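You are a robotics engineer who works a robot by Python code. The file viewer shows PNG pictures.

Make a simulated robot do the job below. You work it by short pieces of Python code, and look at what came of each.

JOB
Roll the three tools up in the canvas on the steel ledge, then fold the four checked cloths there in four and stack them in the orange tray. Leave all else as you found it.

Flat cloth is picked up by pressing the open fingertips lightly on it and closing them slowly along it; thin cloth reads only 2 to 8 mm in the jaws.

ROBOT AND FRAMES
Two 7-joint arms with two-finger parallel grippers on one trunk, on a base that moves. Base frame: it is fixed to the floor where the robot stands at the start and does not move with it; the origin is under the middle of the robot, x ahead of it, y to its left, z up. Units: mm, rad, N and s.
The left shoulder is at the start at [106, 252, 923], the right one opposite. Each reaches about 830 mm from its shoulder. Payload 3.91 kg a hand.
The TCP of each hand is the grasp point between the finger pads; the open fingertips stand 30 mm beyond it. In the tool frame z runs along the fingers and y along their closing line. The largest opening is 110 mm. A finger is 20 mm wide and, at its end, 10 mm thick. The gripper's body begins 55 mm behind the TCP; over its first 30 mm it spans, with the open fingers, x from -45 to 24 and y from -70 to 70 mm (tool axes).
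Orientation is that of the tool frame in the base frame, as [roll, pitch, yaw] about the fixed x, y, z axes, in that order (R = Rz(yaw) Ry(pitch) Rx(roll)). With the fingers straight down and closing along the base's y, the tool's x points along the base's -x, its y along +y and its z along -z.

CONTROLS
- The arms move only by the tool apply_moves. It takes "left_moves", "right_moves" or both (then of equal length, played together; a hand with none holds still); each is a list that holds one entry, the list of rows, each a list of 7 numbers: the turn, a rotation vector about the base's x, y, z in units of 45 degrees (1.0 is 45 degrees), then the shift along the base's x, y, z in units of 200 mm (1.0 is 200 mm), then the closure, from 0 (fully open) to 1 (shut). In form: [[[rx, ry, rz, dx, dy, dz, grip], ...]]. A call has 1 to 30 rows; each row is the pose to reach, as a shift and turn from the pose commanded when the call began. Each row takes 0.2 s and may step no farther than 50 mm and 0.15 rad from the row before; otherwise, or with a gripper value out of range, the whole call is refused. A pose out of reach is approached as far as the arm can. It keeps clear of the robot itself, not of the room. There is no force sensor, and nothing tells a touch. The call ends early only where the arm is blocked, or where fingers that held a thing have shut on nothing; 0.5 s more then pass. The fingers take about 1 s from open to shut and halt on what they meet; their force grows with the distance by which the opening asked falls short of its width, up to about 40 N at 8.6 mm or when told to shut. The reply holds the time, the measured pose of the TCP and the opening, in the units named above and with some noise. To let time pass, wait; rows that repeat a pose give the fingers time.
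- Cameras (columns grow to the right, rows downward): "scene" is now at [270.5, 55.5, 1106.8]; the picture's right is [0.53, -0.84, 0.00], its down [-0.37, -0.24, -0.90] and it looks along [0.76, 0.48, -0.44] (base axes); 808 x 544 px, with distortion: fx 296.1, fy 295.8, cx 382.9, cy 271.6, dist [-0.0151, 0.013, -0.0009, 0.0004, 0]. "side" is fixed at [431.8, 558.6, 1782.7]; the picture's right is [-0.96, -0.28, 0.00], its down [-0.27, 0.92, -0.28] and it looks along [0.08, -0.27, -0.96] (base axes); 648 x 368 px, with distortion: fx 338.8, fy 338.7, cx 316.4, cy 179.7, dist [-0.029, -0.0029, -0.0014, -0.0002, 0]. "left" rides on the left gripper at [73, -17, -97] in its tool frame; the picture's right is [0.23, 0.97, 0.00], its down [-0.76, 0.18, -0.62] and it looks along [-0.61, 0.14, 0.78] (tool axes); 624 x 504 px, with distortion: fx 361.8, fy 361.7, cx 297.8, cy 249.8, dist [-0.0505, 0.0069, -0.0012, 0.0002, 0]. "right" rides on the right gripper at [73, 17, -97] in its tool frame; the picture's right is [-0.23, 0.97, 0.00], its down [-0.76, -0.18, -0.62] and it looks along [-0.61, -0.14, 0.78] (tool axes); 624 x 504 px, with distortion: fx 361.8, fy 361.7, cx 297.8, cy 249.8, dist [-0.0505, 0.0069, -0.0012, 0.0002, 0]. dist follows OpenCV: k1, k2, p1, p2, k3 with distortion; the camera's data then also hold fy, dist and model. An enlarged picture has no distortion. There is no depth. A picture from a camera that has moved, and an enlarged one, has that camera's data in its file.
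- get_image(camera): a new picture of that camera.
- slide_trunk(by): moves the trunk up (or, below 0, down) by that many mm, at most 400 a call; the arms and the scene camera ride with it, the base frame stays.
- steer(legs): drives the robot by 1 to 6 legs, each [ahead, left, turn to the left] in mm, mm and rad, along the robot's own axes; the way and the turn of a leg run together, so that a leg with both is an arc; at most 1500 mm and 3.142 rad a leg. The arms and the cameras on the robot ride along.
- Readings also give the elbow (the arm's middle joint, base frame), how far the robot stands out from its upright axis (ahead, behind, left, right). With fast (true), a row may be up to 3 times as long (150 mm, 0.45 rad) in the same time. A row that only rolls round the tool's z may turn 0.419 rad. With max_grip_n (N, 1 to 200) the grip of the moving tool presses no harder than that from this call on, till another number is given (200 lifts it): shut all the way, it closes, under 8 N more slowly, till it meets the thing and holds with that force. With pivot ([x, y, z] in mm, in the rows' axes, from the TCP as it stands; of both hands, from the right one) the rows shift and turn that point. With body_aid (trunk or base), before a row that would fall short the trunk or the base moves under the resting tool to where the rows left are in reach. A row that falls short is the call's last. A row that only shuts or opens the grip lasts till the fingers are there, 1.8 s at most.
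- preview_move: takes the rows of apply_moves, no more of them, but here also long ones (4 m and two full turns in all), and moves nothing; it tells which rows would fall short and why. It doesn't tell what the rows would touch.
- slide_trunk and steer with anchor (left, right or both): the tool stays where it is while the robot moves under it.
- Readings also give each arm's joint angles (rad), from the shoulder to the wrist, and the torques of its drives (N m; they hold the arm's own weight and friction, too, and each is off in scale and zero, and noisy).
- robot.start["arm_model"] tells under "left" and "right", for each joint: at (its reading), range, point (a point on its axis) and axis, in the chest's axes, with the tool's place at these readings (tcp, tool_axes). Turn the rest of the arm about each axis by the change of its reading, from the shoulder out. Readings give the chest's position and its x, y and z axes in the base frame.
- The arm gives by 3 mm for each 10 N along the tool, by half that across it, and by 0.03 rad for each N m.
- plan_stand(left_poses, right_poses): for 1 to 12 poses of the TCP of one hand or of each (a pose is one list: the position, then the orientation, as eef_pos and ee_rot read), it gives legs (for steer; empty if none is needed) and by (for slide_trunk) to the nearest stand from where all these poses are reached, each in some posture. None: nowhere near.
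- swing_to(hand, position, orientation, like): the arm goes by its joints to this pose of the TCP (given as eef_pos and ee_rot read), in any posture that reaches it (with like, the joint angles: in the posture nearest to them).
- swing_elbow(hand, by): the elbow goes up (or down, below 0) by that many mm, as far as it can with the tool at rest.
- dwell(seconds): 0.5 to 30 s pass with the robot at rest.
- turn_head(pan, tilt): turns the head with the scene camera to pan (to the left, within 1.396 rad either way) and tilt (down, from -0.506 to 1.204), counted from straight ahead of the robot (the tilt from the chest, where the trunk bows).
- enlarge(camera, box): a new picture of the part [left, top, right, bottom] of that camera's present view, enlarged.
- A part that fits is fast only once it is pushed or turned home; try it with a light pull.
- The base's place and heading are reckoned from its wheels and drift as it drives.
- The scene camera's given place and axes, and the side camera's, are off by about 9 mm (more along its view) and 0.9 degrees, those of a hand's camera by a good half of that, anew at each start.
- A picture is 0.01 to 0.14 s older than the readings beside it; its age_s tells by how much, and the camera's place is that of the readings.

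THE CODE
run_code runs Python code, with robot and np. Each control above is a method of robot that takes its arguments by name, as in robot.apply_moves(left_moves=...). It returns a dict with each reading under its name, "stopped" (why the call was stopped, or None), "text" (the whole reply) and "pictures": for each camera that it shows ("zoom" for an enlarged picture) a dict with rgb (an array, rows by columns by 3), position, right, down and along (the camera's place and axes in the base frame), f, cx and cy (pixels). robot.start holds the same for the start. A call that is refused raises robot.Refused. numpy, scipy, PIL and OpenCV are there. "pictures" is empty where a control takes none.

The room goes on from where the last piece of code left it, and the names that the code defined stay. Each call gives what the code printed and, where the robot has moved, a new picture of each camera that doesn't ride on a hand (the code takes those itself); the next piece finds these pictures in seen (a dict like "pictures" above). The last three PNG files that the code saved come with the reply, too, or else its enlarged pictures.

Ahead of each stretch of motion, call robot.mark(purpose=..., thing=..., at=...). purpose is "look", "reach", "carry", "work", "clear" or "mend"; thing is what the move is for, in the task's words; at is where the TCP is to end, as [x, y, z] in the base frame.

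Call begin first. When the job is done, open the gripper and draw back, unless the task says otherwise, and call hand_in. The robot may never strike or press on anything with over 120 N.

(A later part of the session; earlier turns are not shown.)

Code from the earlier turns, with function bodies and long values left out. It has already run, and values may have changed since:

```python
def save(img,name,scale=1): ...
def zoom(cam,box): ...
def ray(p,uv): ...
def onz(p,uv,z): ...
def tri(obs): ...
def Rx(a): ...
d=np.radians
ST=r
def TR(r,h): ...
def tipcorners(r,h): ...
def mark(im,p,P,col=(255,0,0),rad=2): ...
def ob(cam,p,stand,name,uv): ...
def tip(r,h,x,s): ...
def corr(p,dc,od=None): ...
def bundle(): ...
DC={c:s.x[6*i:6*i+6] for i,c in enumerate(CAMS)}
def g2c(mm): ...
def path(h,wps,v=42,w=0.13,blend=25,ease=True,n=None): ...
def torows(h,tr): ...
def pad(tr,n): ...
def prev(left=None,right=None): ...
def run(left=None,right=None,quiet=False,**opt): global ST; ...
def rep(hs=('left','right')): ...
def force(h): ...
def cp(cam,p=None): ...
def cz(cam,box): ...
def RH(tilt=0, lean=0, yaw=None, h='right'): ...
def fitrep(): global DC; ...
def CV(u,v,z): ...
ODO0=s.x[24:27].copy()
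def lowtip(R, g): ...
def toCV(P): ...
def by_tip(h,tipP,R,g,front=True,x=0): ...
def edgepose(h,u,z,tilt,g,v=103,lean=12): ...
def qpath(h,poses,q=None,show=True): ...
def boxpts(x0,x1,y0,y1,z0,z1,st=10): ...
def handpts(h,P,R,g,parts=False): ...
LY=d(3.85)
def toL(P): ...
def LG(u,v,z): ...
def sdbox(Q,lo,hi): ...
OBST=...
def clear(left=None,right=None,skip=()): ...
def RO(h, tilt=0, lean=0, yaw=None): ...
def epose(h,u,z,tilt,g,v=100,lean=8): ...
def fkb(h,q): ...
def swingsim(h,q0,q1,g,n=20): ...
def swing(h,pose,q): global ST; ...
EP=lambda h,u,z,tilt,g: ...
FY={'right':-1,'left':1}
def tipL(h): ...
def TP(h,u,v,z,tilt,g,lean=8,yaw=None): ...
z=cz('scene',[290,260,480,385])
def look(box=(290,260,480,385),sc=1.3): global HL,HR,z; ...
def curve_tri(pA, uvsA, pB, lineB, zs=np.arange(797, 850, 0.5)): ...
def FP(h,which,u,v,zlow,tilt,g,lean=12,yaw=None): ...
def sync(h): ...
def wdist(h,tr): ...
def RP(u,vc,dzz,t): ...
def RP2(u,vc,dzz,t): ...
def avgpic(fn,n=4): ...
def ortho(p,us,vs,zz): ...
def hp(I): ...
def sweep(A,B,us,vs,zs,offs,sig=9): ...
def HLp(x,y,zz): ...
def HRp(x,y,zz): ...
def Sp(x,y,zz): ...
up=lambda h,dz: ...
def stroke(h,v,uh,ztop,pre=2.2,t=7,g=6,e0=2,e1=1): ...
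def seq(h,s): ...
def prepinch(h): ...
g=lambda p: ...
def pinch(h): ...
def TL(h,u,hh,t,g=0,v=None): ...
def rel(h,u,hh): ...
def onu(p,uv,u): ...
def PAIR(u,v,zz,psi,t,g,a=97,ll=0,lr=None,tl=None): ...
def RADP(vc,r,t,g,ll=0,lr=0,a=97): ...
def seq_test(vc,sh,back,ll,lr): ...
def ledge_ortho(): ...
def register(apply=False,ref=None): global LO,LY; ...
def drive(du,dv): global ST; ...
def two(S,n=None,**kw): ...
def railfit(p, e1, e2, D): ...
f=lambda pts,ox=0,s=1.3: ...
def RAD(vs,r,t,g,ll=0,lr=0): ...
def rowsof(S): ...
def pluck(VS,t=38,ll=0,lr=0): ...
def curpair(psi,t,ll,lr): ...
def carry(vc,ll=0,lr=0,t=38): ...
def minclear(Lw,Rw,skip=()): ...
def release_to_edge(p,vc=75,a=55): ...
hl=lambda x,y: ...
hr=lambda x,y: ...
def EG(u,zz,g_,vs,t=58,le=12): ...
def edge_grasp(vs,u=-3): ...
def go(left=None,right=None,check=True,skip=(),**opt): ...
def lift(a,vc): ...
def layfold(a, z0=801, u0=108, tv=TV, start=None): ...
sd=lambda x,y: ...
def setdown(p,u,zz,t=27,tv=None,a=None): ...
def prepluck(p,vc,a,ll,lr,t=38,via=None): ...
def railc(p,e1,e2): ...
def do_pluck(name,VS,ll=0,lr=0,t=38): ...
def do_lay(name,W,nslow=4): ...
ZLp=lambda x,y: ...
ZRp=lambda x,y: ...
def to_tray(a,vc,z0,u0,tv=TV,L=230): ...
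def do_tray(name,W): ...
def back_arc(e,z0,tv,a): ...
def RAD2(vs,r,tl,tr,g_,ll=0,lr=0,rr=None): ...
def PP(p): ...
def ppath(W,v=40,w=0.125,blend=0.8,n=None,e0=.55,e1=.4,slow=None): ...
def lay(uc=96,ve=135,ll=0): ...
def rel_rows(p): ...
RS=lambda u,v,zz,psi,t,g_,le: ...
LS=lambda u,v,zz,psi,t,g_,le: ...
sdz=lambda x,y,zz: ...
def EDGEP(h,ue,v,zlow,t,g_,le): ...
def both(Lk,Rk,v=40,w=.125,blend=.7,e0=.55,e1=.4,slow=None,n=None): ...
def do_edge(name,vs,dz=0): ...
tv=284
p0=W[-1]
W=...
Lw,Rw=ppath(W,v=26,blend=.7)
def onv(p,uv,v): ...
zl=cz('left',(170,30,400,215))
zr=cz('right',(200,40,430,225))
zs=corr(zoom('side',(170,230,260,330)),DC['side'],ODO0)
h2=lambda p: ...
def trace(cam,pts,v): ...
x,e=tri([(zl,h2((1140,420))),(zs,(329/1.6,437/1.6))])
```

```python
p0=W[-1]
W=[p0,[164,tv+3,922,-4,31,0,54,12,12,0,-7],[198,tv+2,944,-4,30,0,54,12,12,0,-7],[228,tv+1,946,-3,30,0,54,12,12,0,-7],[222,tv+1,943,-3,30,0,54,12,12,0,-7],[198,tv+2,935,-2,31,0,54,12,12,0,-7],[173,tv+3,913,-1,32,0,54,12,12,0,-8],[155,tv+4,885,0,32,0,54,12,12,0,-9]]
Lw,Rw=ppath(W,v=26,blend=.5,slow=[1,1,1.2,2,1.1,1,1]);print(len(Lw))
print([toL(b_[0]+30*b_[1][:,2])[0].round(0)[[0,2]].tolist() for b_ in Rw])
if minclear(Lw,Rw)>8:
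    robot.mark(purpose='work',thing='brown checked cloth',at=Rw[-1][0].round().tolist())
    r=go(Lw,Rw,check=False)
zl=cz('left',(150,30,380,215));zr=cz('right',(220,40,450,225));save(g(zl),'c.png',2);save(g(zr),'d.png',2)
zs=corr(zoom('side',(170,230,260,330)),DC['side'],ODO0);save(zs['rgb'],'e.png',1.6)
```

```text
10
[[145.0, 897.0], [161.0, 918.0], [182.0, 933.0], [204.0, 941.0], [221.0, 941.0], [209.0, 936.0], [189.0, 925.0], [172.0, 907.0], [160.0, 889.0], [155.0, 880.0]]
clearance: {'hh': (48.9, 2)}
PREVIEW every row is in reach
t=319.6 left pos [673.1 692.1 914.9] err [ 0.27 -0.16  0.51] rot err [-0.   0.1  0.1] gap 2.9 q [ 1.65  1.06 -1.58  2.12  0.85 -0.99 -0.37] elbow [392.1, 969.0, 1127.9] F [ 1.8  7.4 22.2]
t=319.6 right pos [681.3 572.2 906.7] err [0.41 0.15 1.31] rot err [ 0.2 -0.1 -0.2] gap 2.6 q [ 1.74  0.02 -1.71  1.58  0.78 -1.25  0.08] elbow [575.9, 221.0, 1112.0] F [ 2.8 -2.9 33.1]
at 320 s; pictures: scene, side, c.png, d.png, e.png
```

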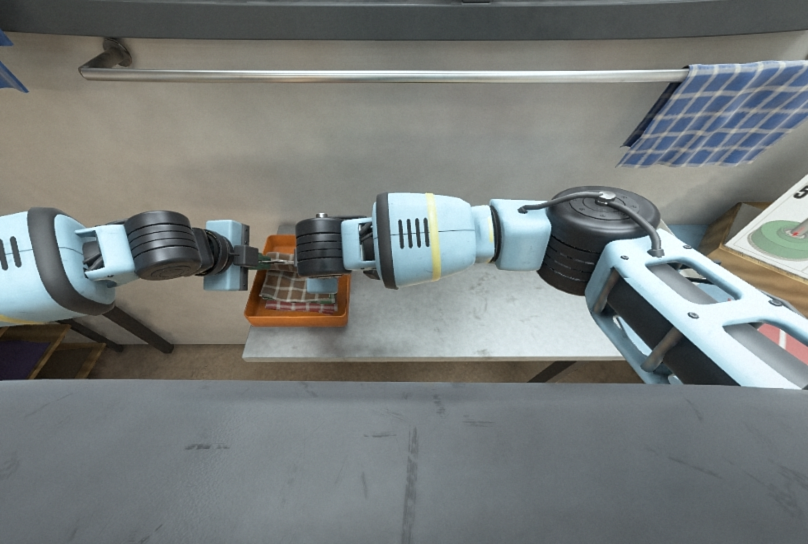

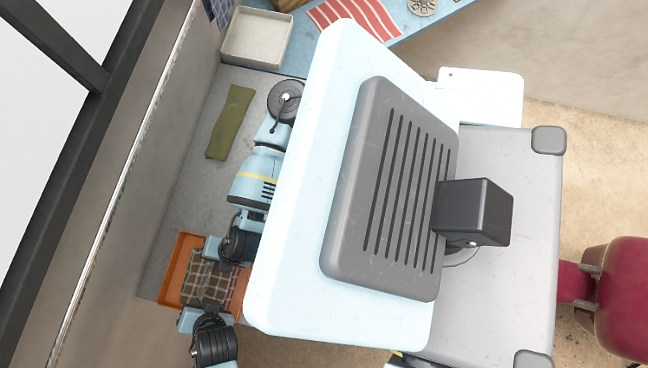

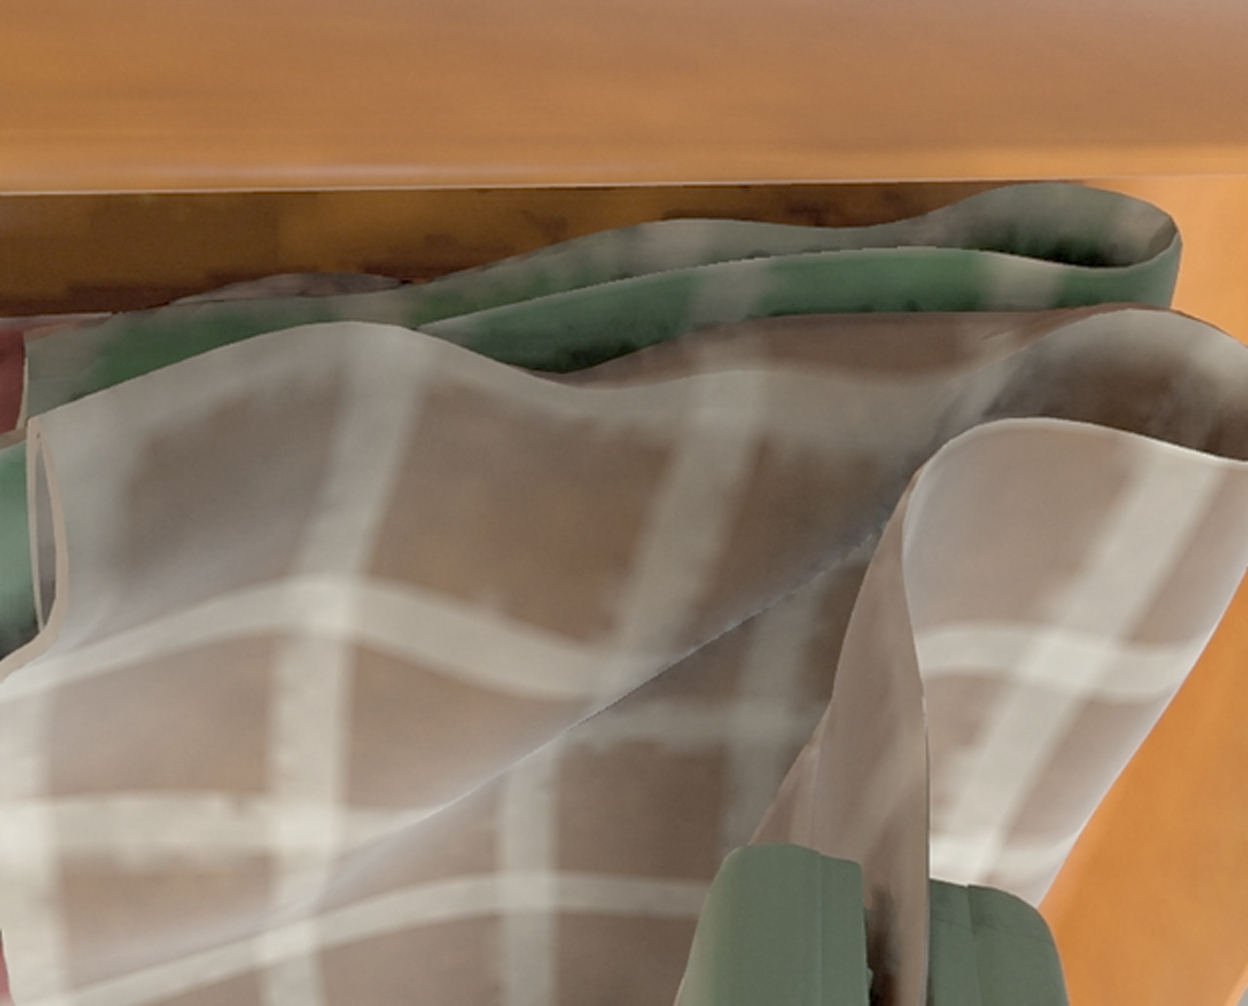

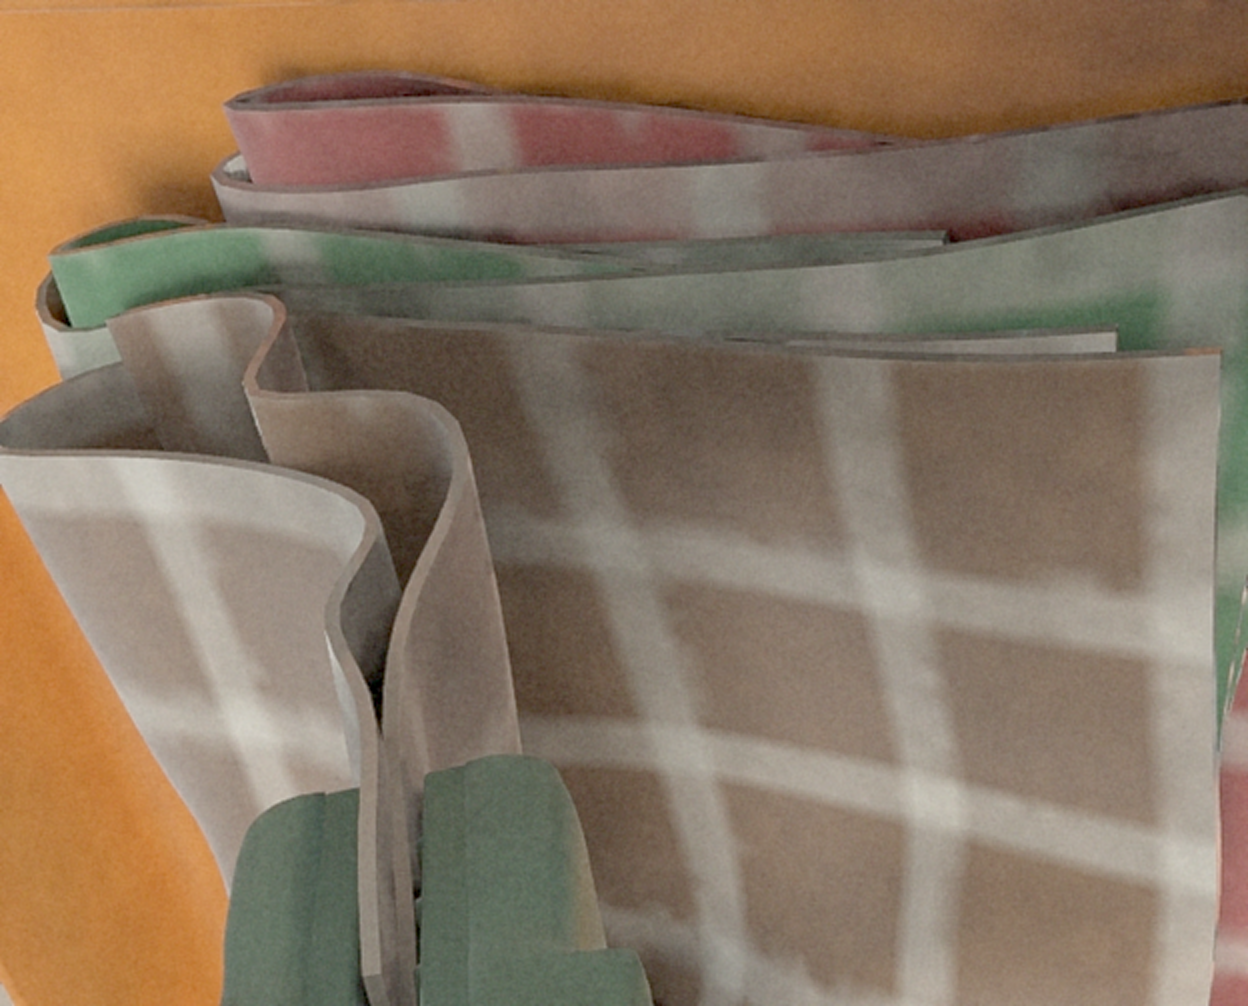

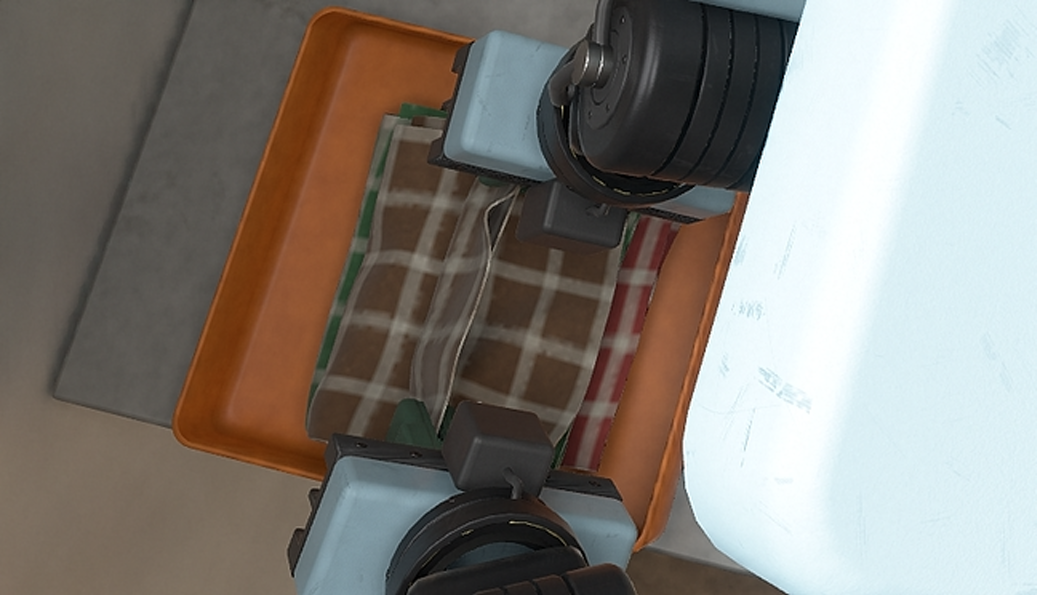

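```python
for v in (219,223):
    print('R outer top',v);trace(zr,[(0,445),(125,455),(260,465),(350,490),(378,525),(335,610),(362,700),(366,800),(370,975)],v)
    print('R inner top',v);trace(zr,[(108,320),(190,298),(275,300),(250,385),(400,393),(460,440),(400,620),(385,780)],v)
zl2=cz('left',(200,30,430,215));save(g(zl2),'c.png',2)
```

```text
R outer top 219
   [217. 219. 851.] 0
   [202. 219. 851.] 15
   [188. 219. 850.] 30
   [177. 219. 852.] 40
   [172. 219. 856.] 47
   [170. 219. 867.] 58
   [161. 219. 876.] 70
   [155. 219. 886.] 82
   [146. 219. 900.] 99
R inner top 219
   [219. 219. 830.] 0
   [212. 219. 825.] 9
   [202. 219. 825.] 19
   [196. 219. 839.] 34
   [180. 219. 838.] 50
   [171. 219. 844.] 61
   [163. 219. 867.] 85
   [155. 219. 883.] 104
R outer top 223
   [223. 223. 846.] 0
   [208. 223. 846.] 15
   [193. 223. 845.] 31
   [181. 223. 847.] 42
   [176. 223. 851.] 49
   [174. 223. 862.] 61
   [165. 223. 872.] 73
   [159. 223. 882.] 85
   [149. 223. 898.] 104
R inner top 223
   [226. 223. 824.] 0
   [218. 223. 819.] 9
   [208. 223. 818.] 20
   [201. 223. 833.] 35
   [185. 223. 832.] 52
   [175. 223. 838.] 64
   [167. 223. 862.] 89
   [158. 223. 880.] 108
at 320 s; pictures: c.png
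```

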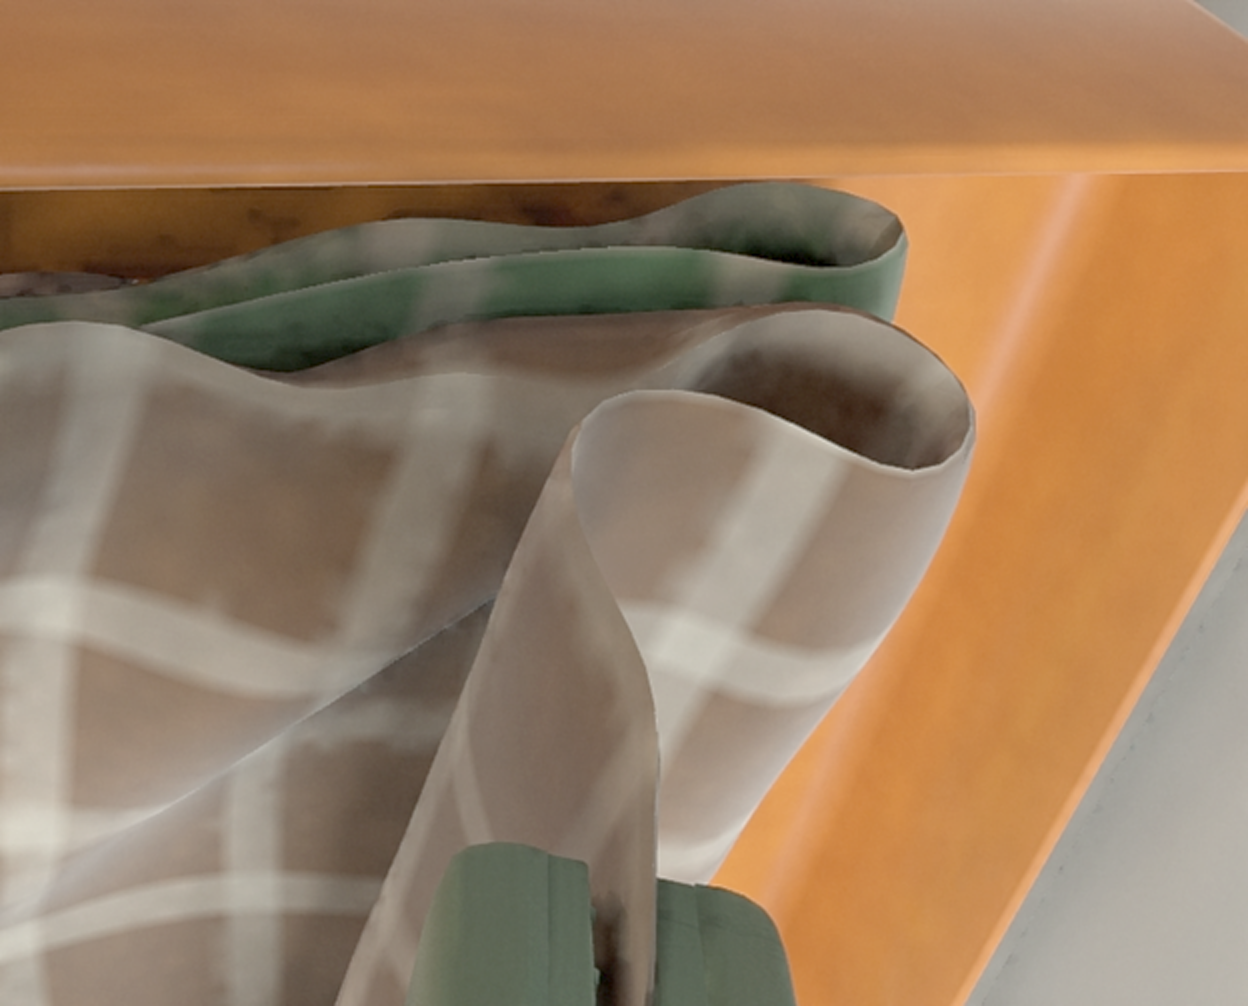

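```python
def setdown2(p,u,zz,t=30,tv=None,dz=-10,psi=0):
    tv=p[1] if tv is None else tv;a=p[6]
    X=lambda u_,z_,g_,t_=t:[u_,tv,z_,psi,t_,g_,a,12,12,0,dz]
    e=X(u,zz,0)
    L1,R1=ppath([p,X(u+(p[0]-u)*.3,(zz+p[2])/2,0,(t+p[4])/2),e],v=20,blend=.6)
    c,s=np.cos(d(t)),np.sin(d(t))
    o1=X(u+7*c,zz+7*s,16);o2=X(u+8*c-12*s,zz+8*s+16,20);o3=X(u+10-30*s,zz+48,24)
    L2,R2=rowsof([PP(o1),PP(o2),PP(o3)])
    return L1+L2,R1+R2,o3
Lw,Rw,o3=setdown2(W[-1],136,844,30,tv=288)
if minclear(Lw,Rw)>5:
    robot.mark(purpose='work',thing='brown checked cloth',at=Rw[-4][0].round().tolist())
    r=go(Lw,Rw,check=False)
look((220,210,390,345))
zl=cz('left',(120,20,400,245));zr=cz('right',(200,30,480,255));save(np.hstack([g(zl),g(zr)]),'e.png',1.3)
```

```text
clearance: {'hh': (49.3, 0)}
PREVIEW every row is in reach
t=322.0 left pos [650.3 691.  921.9] err [ 0.54  0.29 -0.51] rot err [ 0.1  0.1 -0. ] gap 24.1 q [ 1.67  1.09 -1.6   2.19  0.88 -1.03 -0.35] elbow [383.0, 975.0, 1136.1] F [-0.1  5.1 24.1]
t=322.0 right pos [658.8 569.8 913.3] err [ 0.98 -0.7   0.89] rot err [-0.3 -0.2  0.1] gap 24.1 q [ 1.75  0.02 -1.7   1.64  0.81 -1.29  0.11] elbow [576.9, 219.0, 1117.0] F [ 3.7  0.3 33. ]
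at 322 s; pictures: scene, side, a.png, b.png, e.png
```

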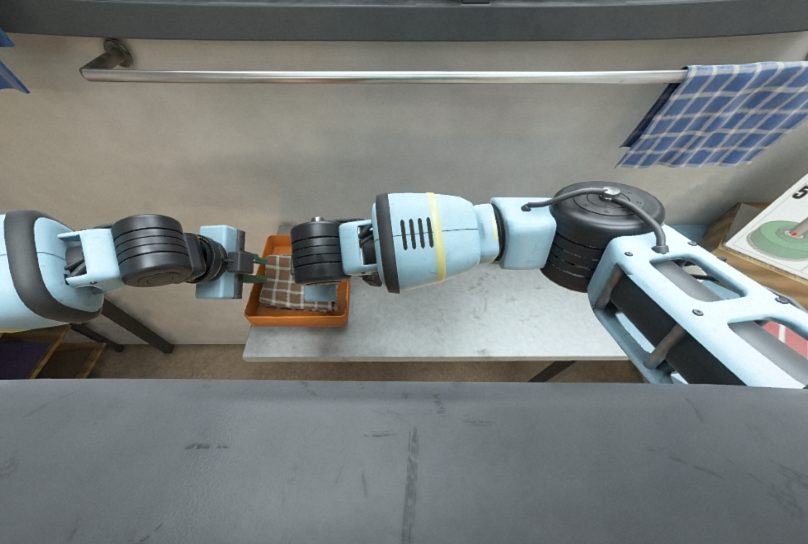

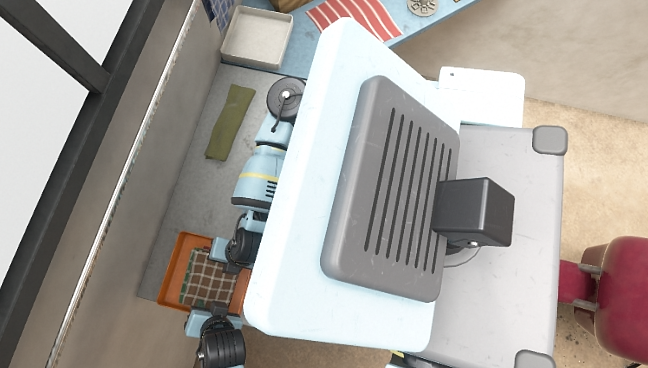

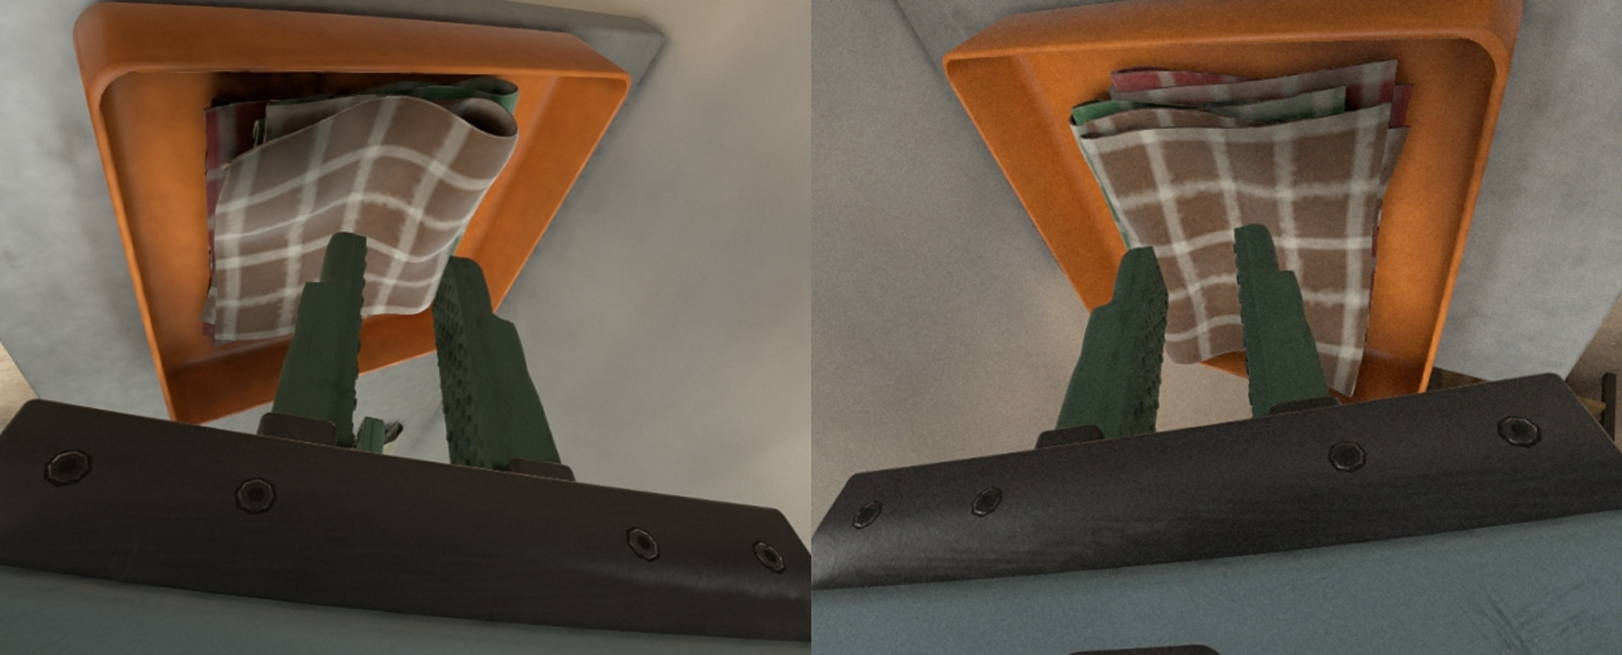

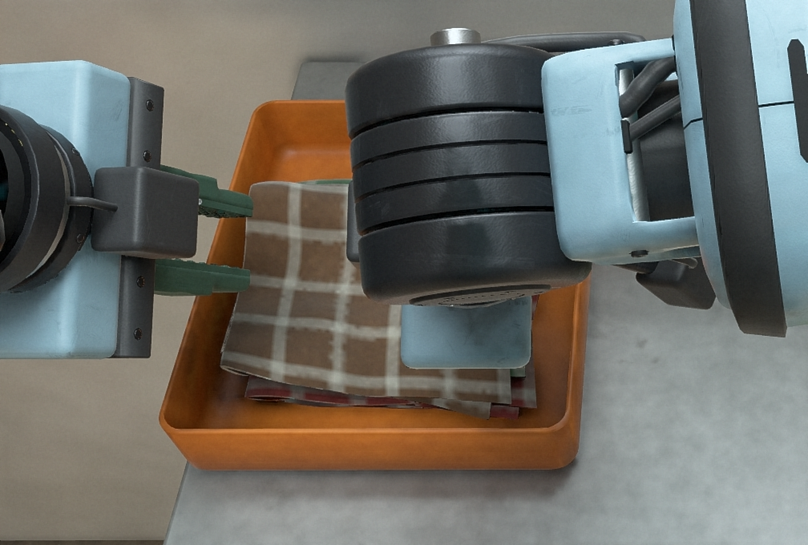

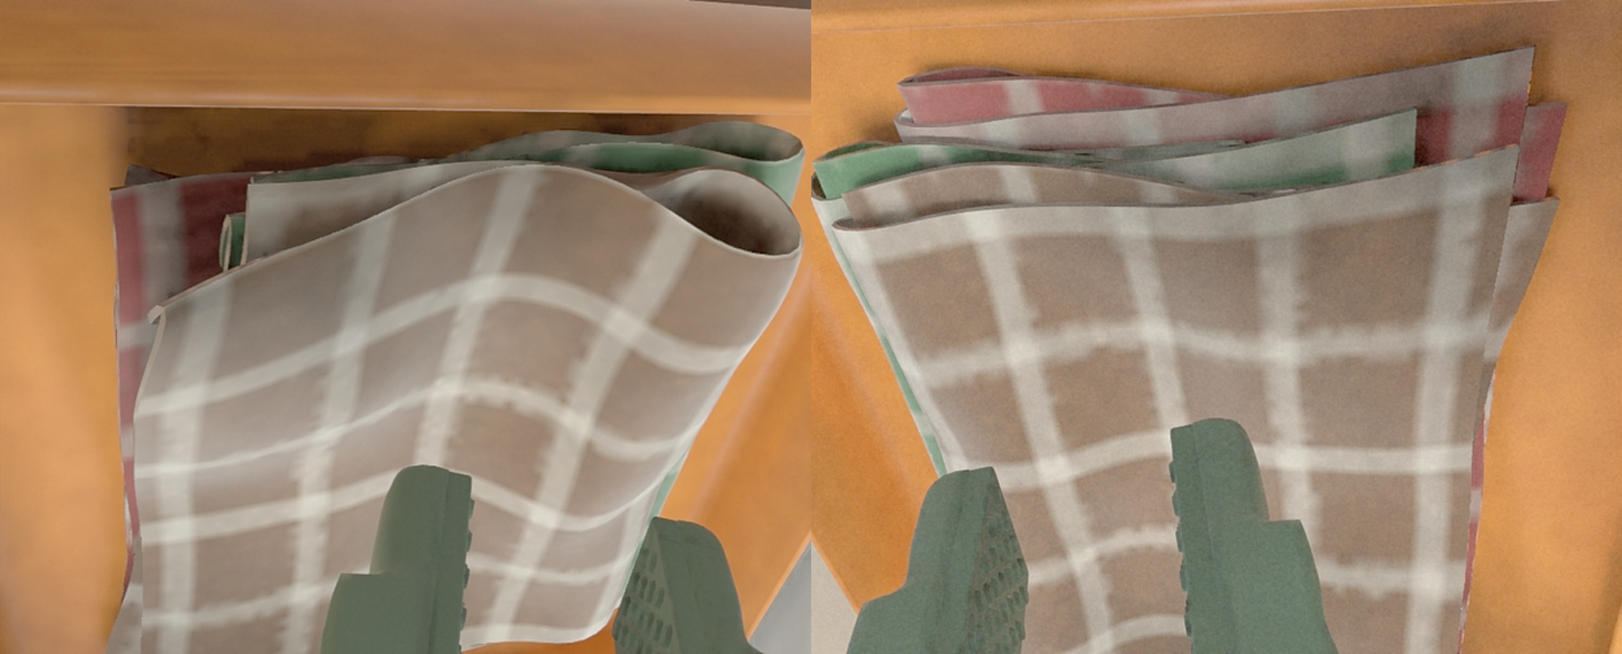

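```python
for nm,a_,b_,c_ in (('L top',(222,168),(1352,397),(221,365)),('R top outer',(215,343),(1391,101),(511,404)),('R top inner',(203,335),(1408,127),(489,418))):
    o=([hl(*a_)] if a_ else [])+([hr(*b_)] if b_ else [])+([(z,c_)] if c_ else [])
    x,e=tri(o);print(nm,toL(x)[0].round(1),np.round(e,1))
zs=corr(zoom('side',(170,230,260,330)),DC['side'],ODO0);save(zs['rgb'],'e.png',1.6)
zr=cz('right',(330,30,480,150));save(g(zr),'d.png',2)
zb=cz('scene',(255,270,345,320));save(g(zb),'c.png',1.2)
```

```text
L top [ 92.7 352.1 850.6] [1.5 0.7 1.1]
R top outer [ 92.8 215.3 814.7] [0.3 0.8 1. ]
R top inner [ 86.3 225.2 814. ] [1.2 1.2 2.2]
at 322 s; pictures: e.png, d.png, c.png
```

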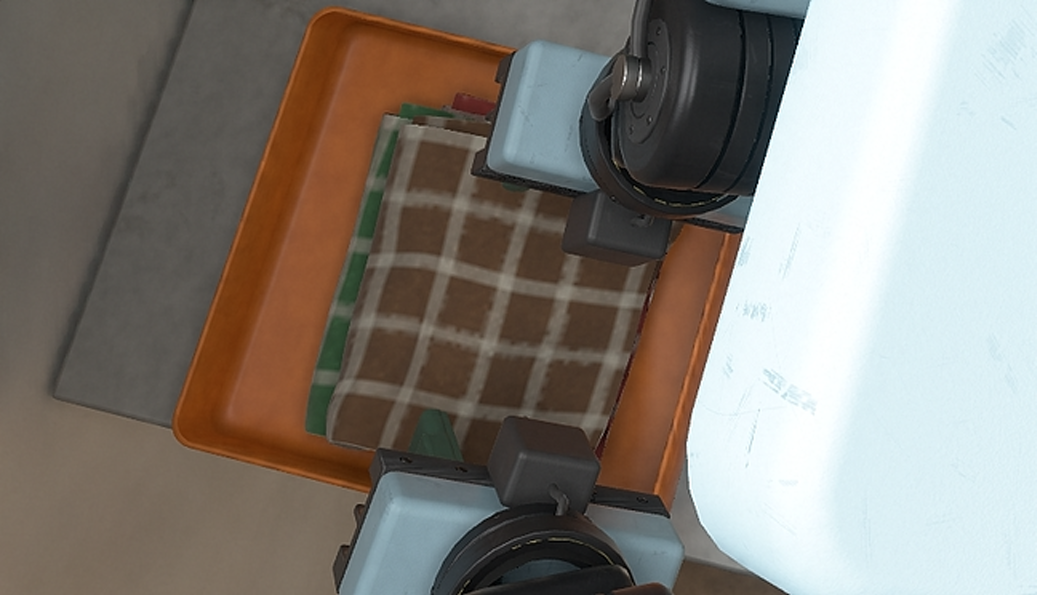

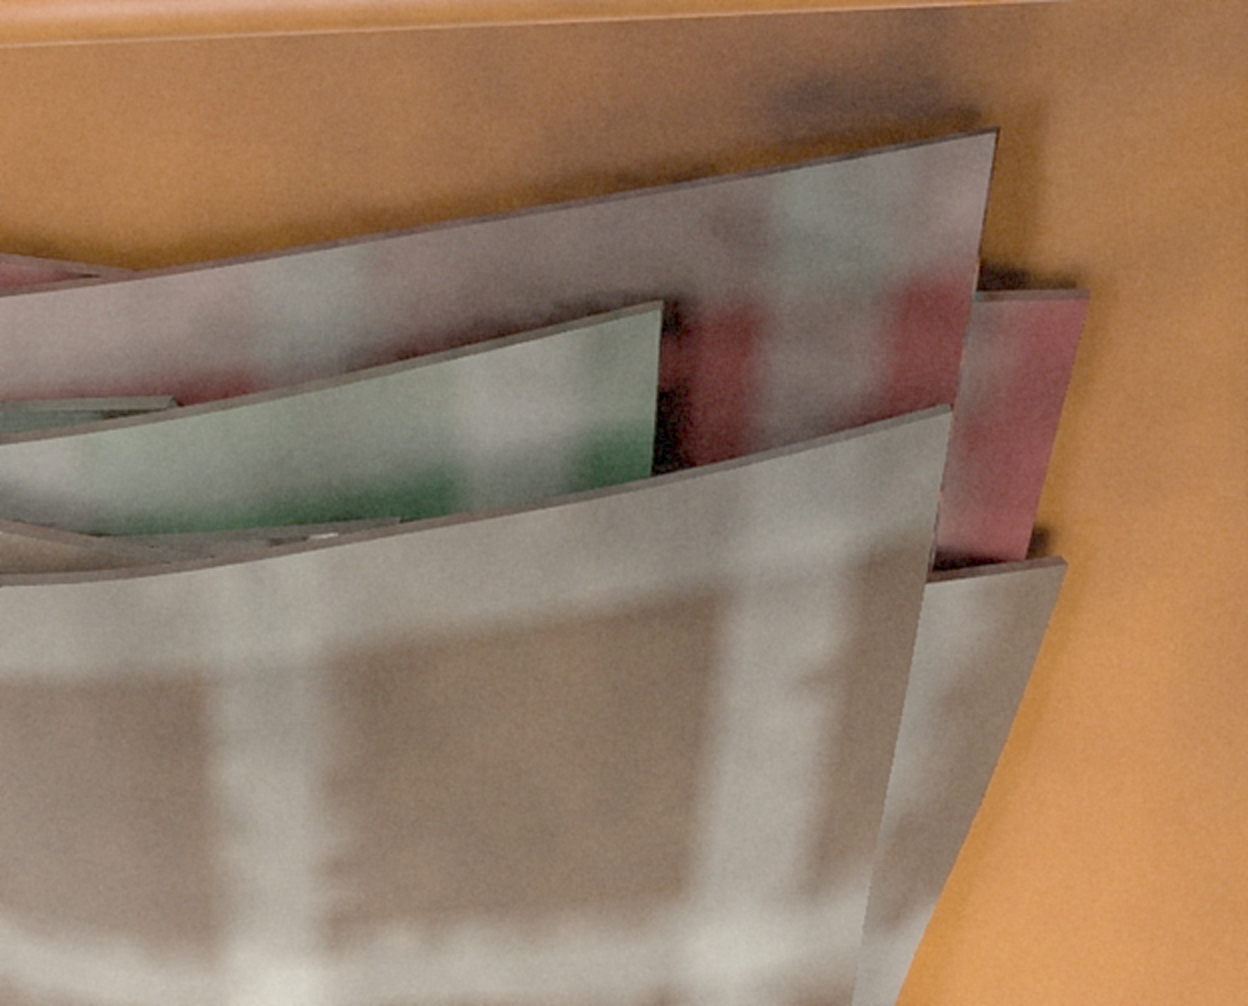

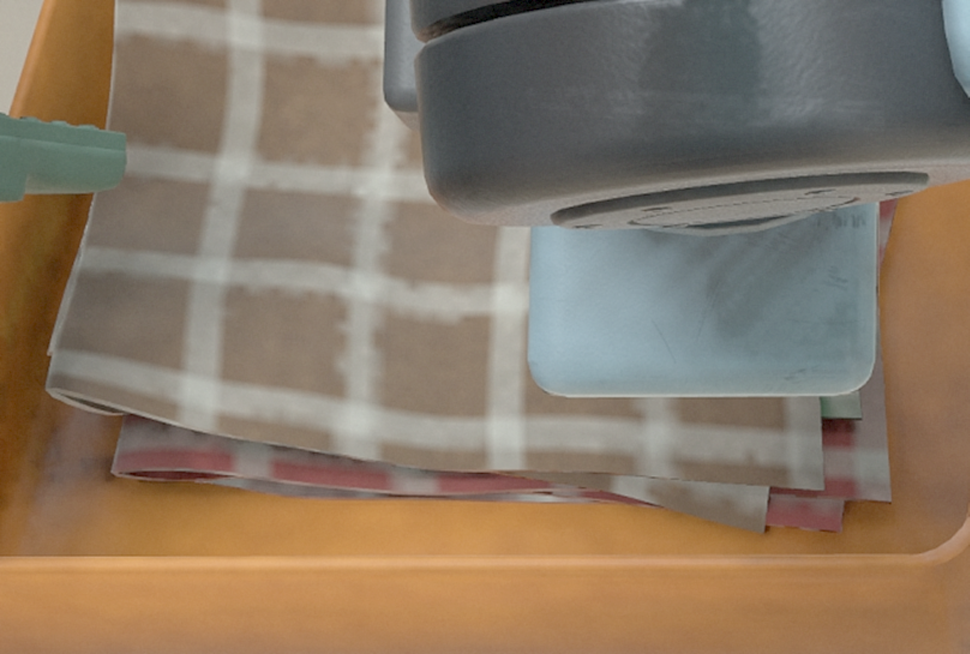

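```python
zl=cz('left',(120,90,260,290));zr=cz('right',(360,50,520,320));save(np.hstack([g(zl),g(zr)]),'e.png',1.3)
zb=cz('scene',(255,285,345,325));save(g(zb),'c.png',1.5)
```

```text
at 322 s; pictures: e.png, c.png
```

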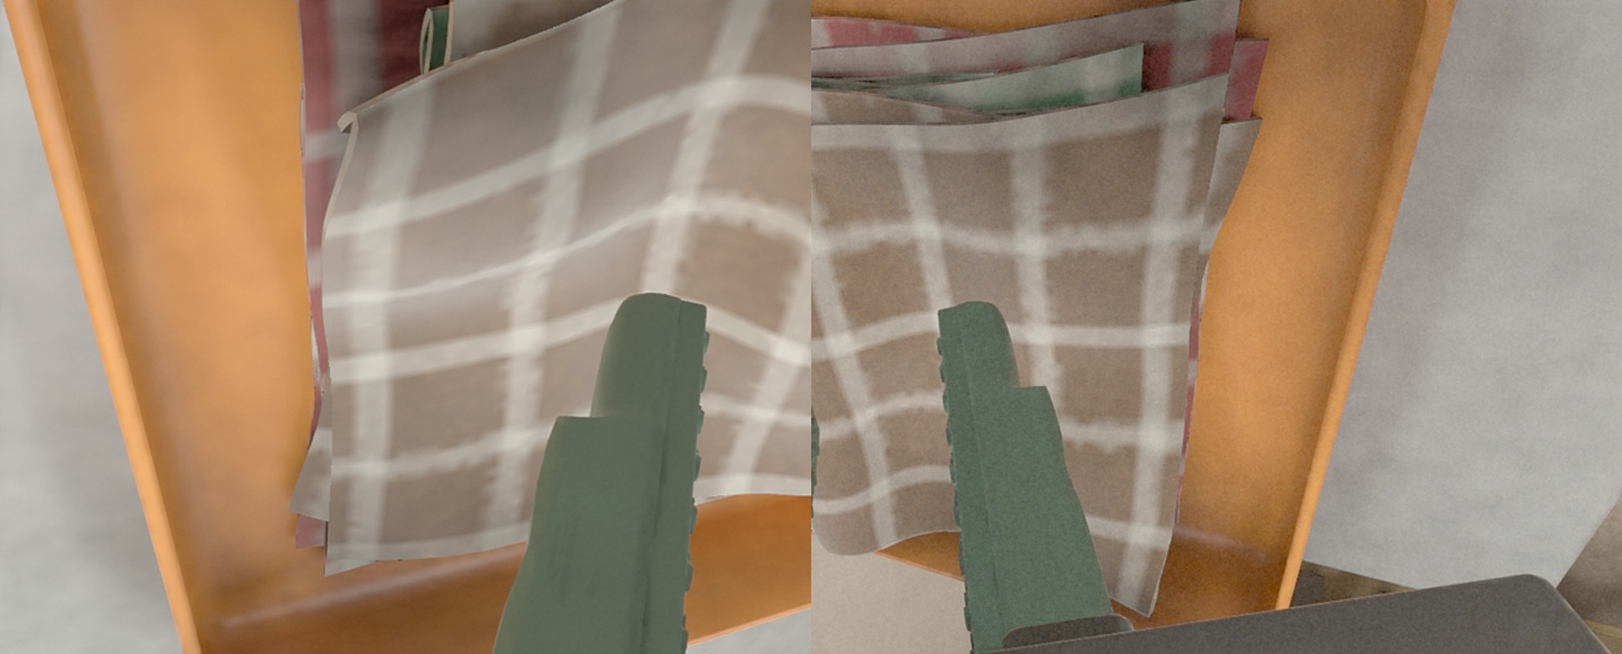

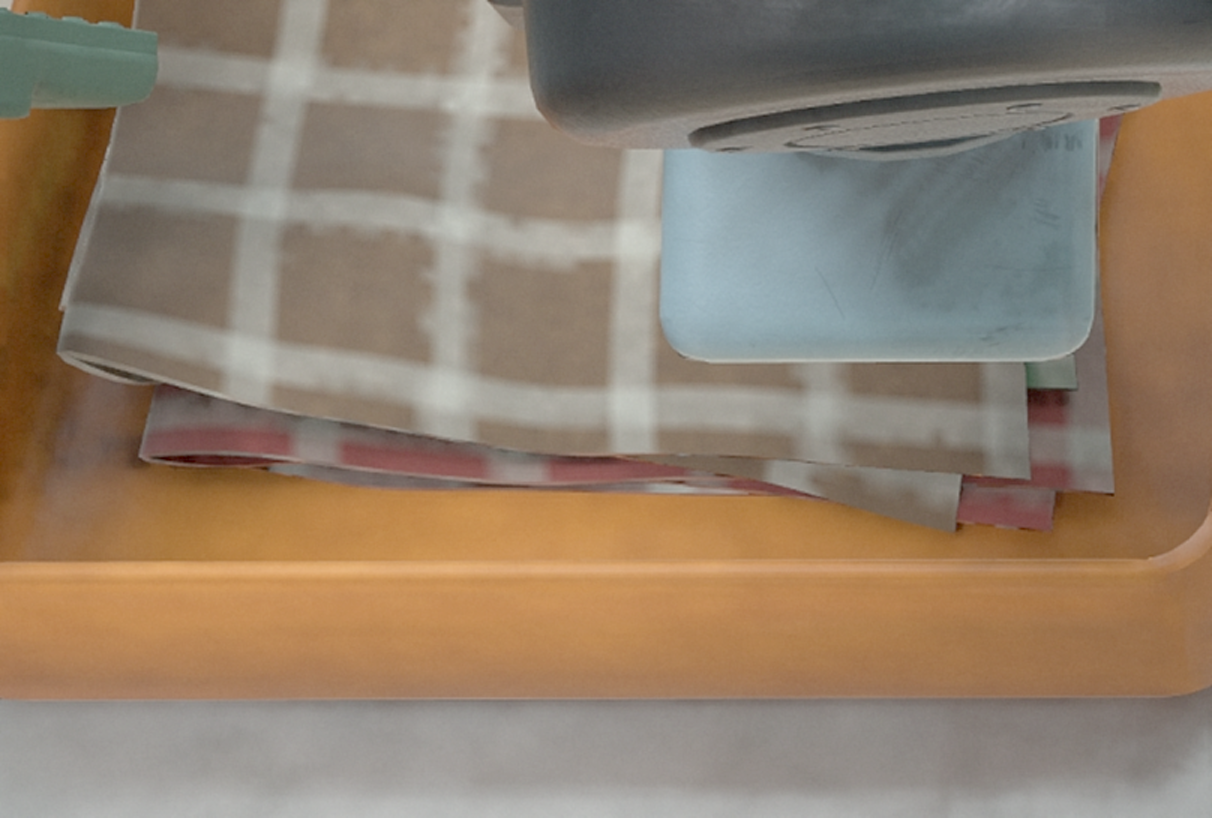

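```python
for a_,b_,c_ in (((340,122),(1152,615),(60,355)),((328,228),(1168,540),(247,403)),((324,298),(1184,435),(443,440)),((330,372),(1197,335),(632,453)),((331,467),(1210,230),(822,462)),((326,575),(1228,73),(1030,477)),((291,510),(1260,119),(955,529)),((296,546),(1268,40),(1051,528))):
    x,e=tri([(zl,(a_[0]/1.3,a_[1]/1.3)),(zr,((b_[0]-811.2)/1.3,b_[1]/1.3)),(zb,(c_[0]/1.5,c_[1]/1.5))]);print(toL(x)[0].round(1),np.round(e,1))
x,e=tri([(zr,((1239-811.2)/1.3,0)),(zb,(1112/1.5,492/1.5))]);print('red top corner',toL(x)[0].round(1),e)
x,e=tri([(zr,((1143-811.2)/1.3,44/1.3)),(zb,(1076/1.5,389/1.5))]);print('green top corner',toL(x)[0].round(1),e)
# near rim inner edge
for uv in ((20,0),(100,300),(180,640)): print('rim L',toL(onz(zl,(uv[0]/1.3+6,uv[1]/1.3),841))[0].round(1))
for uv in ((1428,0),(1352,300),(1280,600)): print('rim R',toL(onz(zr,((uv[0]-811.2)/1.3,uv[1]/1.3),841))[0].round(1))
for uv in ((200,563),(900,563)): print('rim S',toL(onz(zb,(uv[0]/1.5,uv[1]/1.5),841))[0].round(1))
```

```text
[ 92.6 352.5 849.9] [1.8 1.  0.8]
[ 91.9 328.5 839.3] [0.8 1.2 0.6]
[ 93.5 303.  824.9] [0.3 0.6 0.3]
[ 95.2 276.9 816.5] [0.3 0.6 0.6]
[ 94.6 248.3 814.9] [0.5 0.9 1. ]
[ 92.1 214.7 816.3] [0.4 1.1 0.8]
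[ 87.8 227.9 807.1] [0.3 0.9 0.8]
[ 88.3 213.2 806. ] [0.4 1.  0.8]
red top corner [ 92.8 203.9 810.4] [1.3493284487701496, 1.3493284487701342]
green top corner [108.2 209.7 815.1] [0.7897940114773194, 0.7897940114772243]
rim L [ 61.9 363.9 841. ]
rim L [ 62.3 322.5 841. ]
rim L [ 61.6 239.7 841. ]
rim R [ 64.6 191.9 841. ]
rim R [ 64.5 241.4 841. ]
rim R [ 63.5 341.  841. ]
rim S [ 63.9 328.4 841. ]
rim S [ 63.4 227.3 841. ]
at 322 s; pictures: none, as the robot has not moved
```

```python
x,e=tri([hl(205,108),(z,(245,399))]);print('red NL',toL(x)[0].round(1),e)
x,e=tri([hl(265,105),(zb,(62/1.5,307/1.5))]);print('brown bottom NL',toL(x)[0].round(1),e)
def EH(h,u,v,zz,t,g_,le,psi=0):
    R=RO(h,t,le,LY+d(psi));return (LG(u,v,zz)-R@np.array([0,-FY[h]*g_/2,30]),R,g_)
# finger outline from the hand camera: rear finger of the left hand
P,R=TR(ST,'left')
def onx(p,uv,xx):
    o=np.array(p['position']);dd=np.array(ray(p,uv)).reshape(-1)[-3:];t=(xx-(o-P)@R[:,0])/(dd@R[:,0]);return ((o+t*dd-P)@R).round(1)
for uv in ((365,237),(340,233),(326,245),(320,282),(302,283),(298,320),(285,365),(272,412),(352,440)):
    print(uv,onx(HL,(uv[0]/1.3,uv[1]/1.3),10))
Lw=[EH('left',*p) for p in ((102,340,880,31,36,8),(86,339,860,32,44,5),(88.5,339,841,32,44,4),(97,339,827,33,44,4),(102,339,829,38,43,4),(104.5,339,843,45,32,4),(107,339,856,50,14,4),(108,339,861,50,0,4),(109,339,864,50,0,4))]
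Rw=[EH('right',*p) for p in ((108,238,880,32,32,12),(92,243,874,35,42,12),(84,246,870,38,44,12))]
OBST['trayN']=([56,180,797],[63,382,841])
clear(Lw,Rw);print(wdist('left',Lw),wdist('right',Rw));prev(Lw,Rw)
```

```text
red NL [ 94.6 351.9 815.8] [0.043549488581645285, 0.04354948858183761]
brown bottom NL [110.2 362.1 834.2] [1.08248524971083, 1.082485249710529]
(365, 237) [ 10.  -13.1  30.5]
(340, 233) [ 10.  -20.3  29.7]
(326, 245) [ 10.  -23.5  21.5]
(320, 282) [ 10.  -23.3   3.6]
(302, 283) [ 10.  -27.3   1.8]
(298, 320) [ 10.  -26.3 -12. ]
(285, 365) [ 10.  -26.9 -25.9]
(272, 412) [ 10.  -27.2 -37.5]
(352, 440) [ 10.  -13.2 -40.8]
clearance: {('left', 'fing', 'trayN'): (5.1, 3), 'hh': (21.5, 6)}
[331. 322. 332. 344. 337. 321. 311. 308. 307.] [472. 464. 458.]
PREVIEW every row is in reach
at 322 s; pictures: scene, side
```

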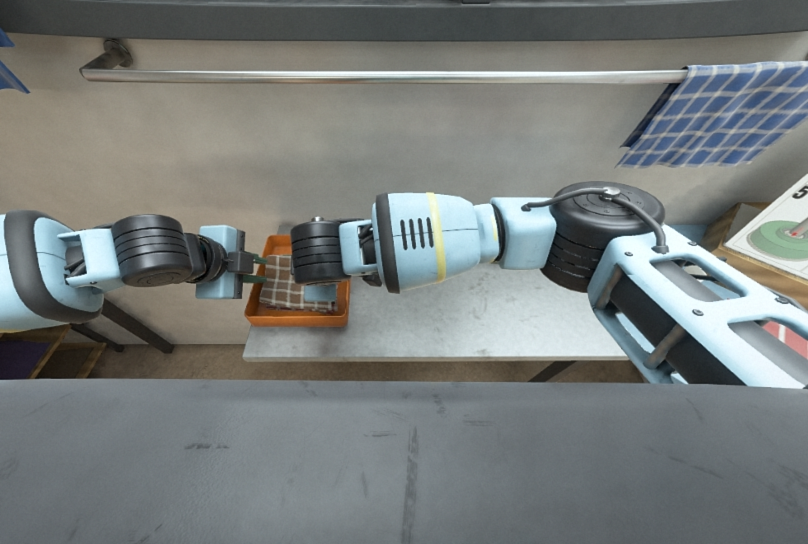

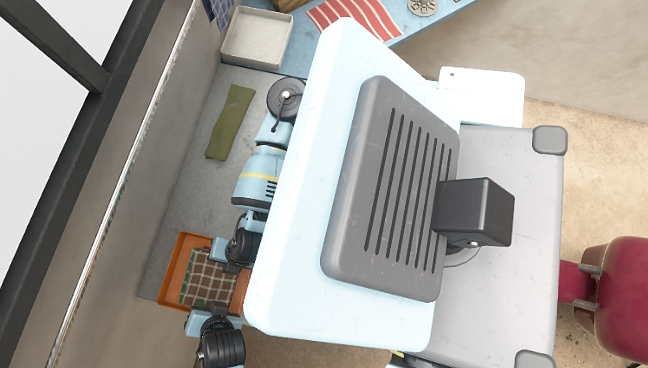

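```python
Lw=[EH('left',*p) for p in ((102,340,880,33,36,8),(85,339,860,36,44,5),(87.5,339,842,38,44,4),(98,339,828,38,44,4),(102,339,830,42,43,4),(104,339,843,48,32,4),(106,339,856,53,14,4),(107,339,861,54,0,4),(108,339,864,54,0,4))]
Rw=[EH('right',*p) for p in ((108,238,880,32,32,12),(92,243,874,36,42,12),(84,246,870,40,44,12))]
clear(Lw,Rw)
robot.mark(purpose='mend',thing='brown checked cloth',at=Lw[-1][0].round().tolist())
r=go(Lw,Rw,check=False)
look((220,210,390,345))
zl=cz('left',(200,80,440,300));zr=cz('right',(200,60,480,300));save(np.hstack([g(zl),g(zr)]),'e.png',1.3)
```

```text
clearance: {('left', 'fing', 'trayN'): (3.6, 3), 'hh': (21.4, 7)}
PREVIEW every row is in reach
t=324.6 left pos [618.1 681.3 881.4] err [ 0.33 -0.1  -0.19] rot err [-0.1  0.1  0.2] gap 2.0 q [ 1.39  1.05 -1.71  2.34 -0.06 -1.24  0.09] elbow [372.0, 965.9, 1080.0] F [-5.2 10.3 24.3]
t=324.6 right pos [623.7 579.6 908. ] err [ 0.95 -0.58  1.38] rot err [-0.3 -0.1  0. ] gap 44.9 q [ 1.73 -0.03 -1.79  1.76  0.58 -1.41  0.29] elbow [573.1, 237.2, 1107.1] F [ 2.4 -2.8 33.4]
at 325 s; pictures: scene, side, a.png, b.png, e.png
```

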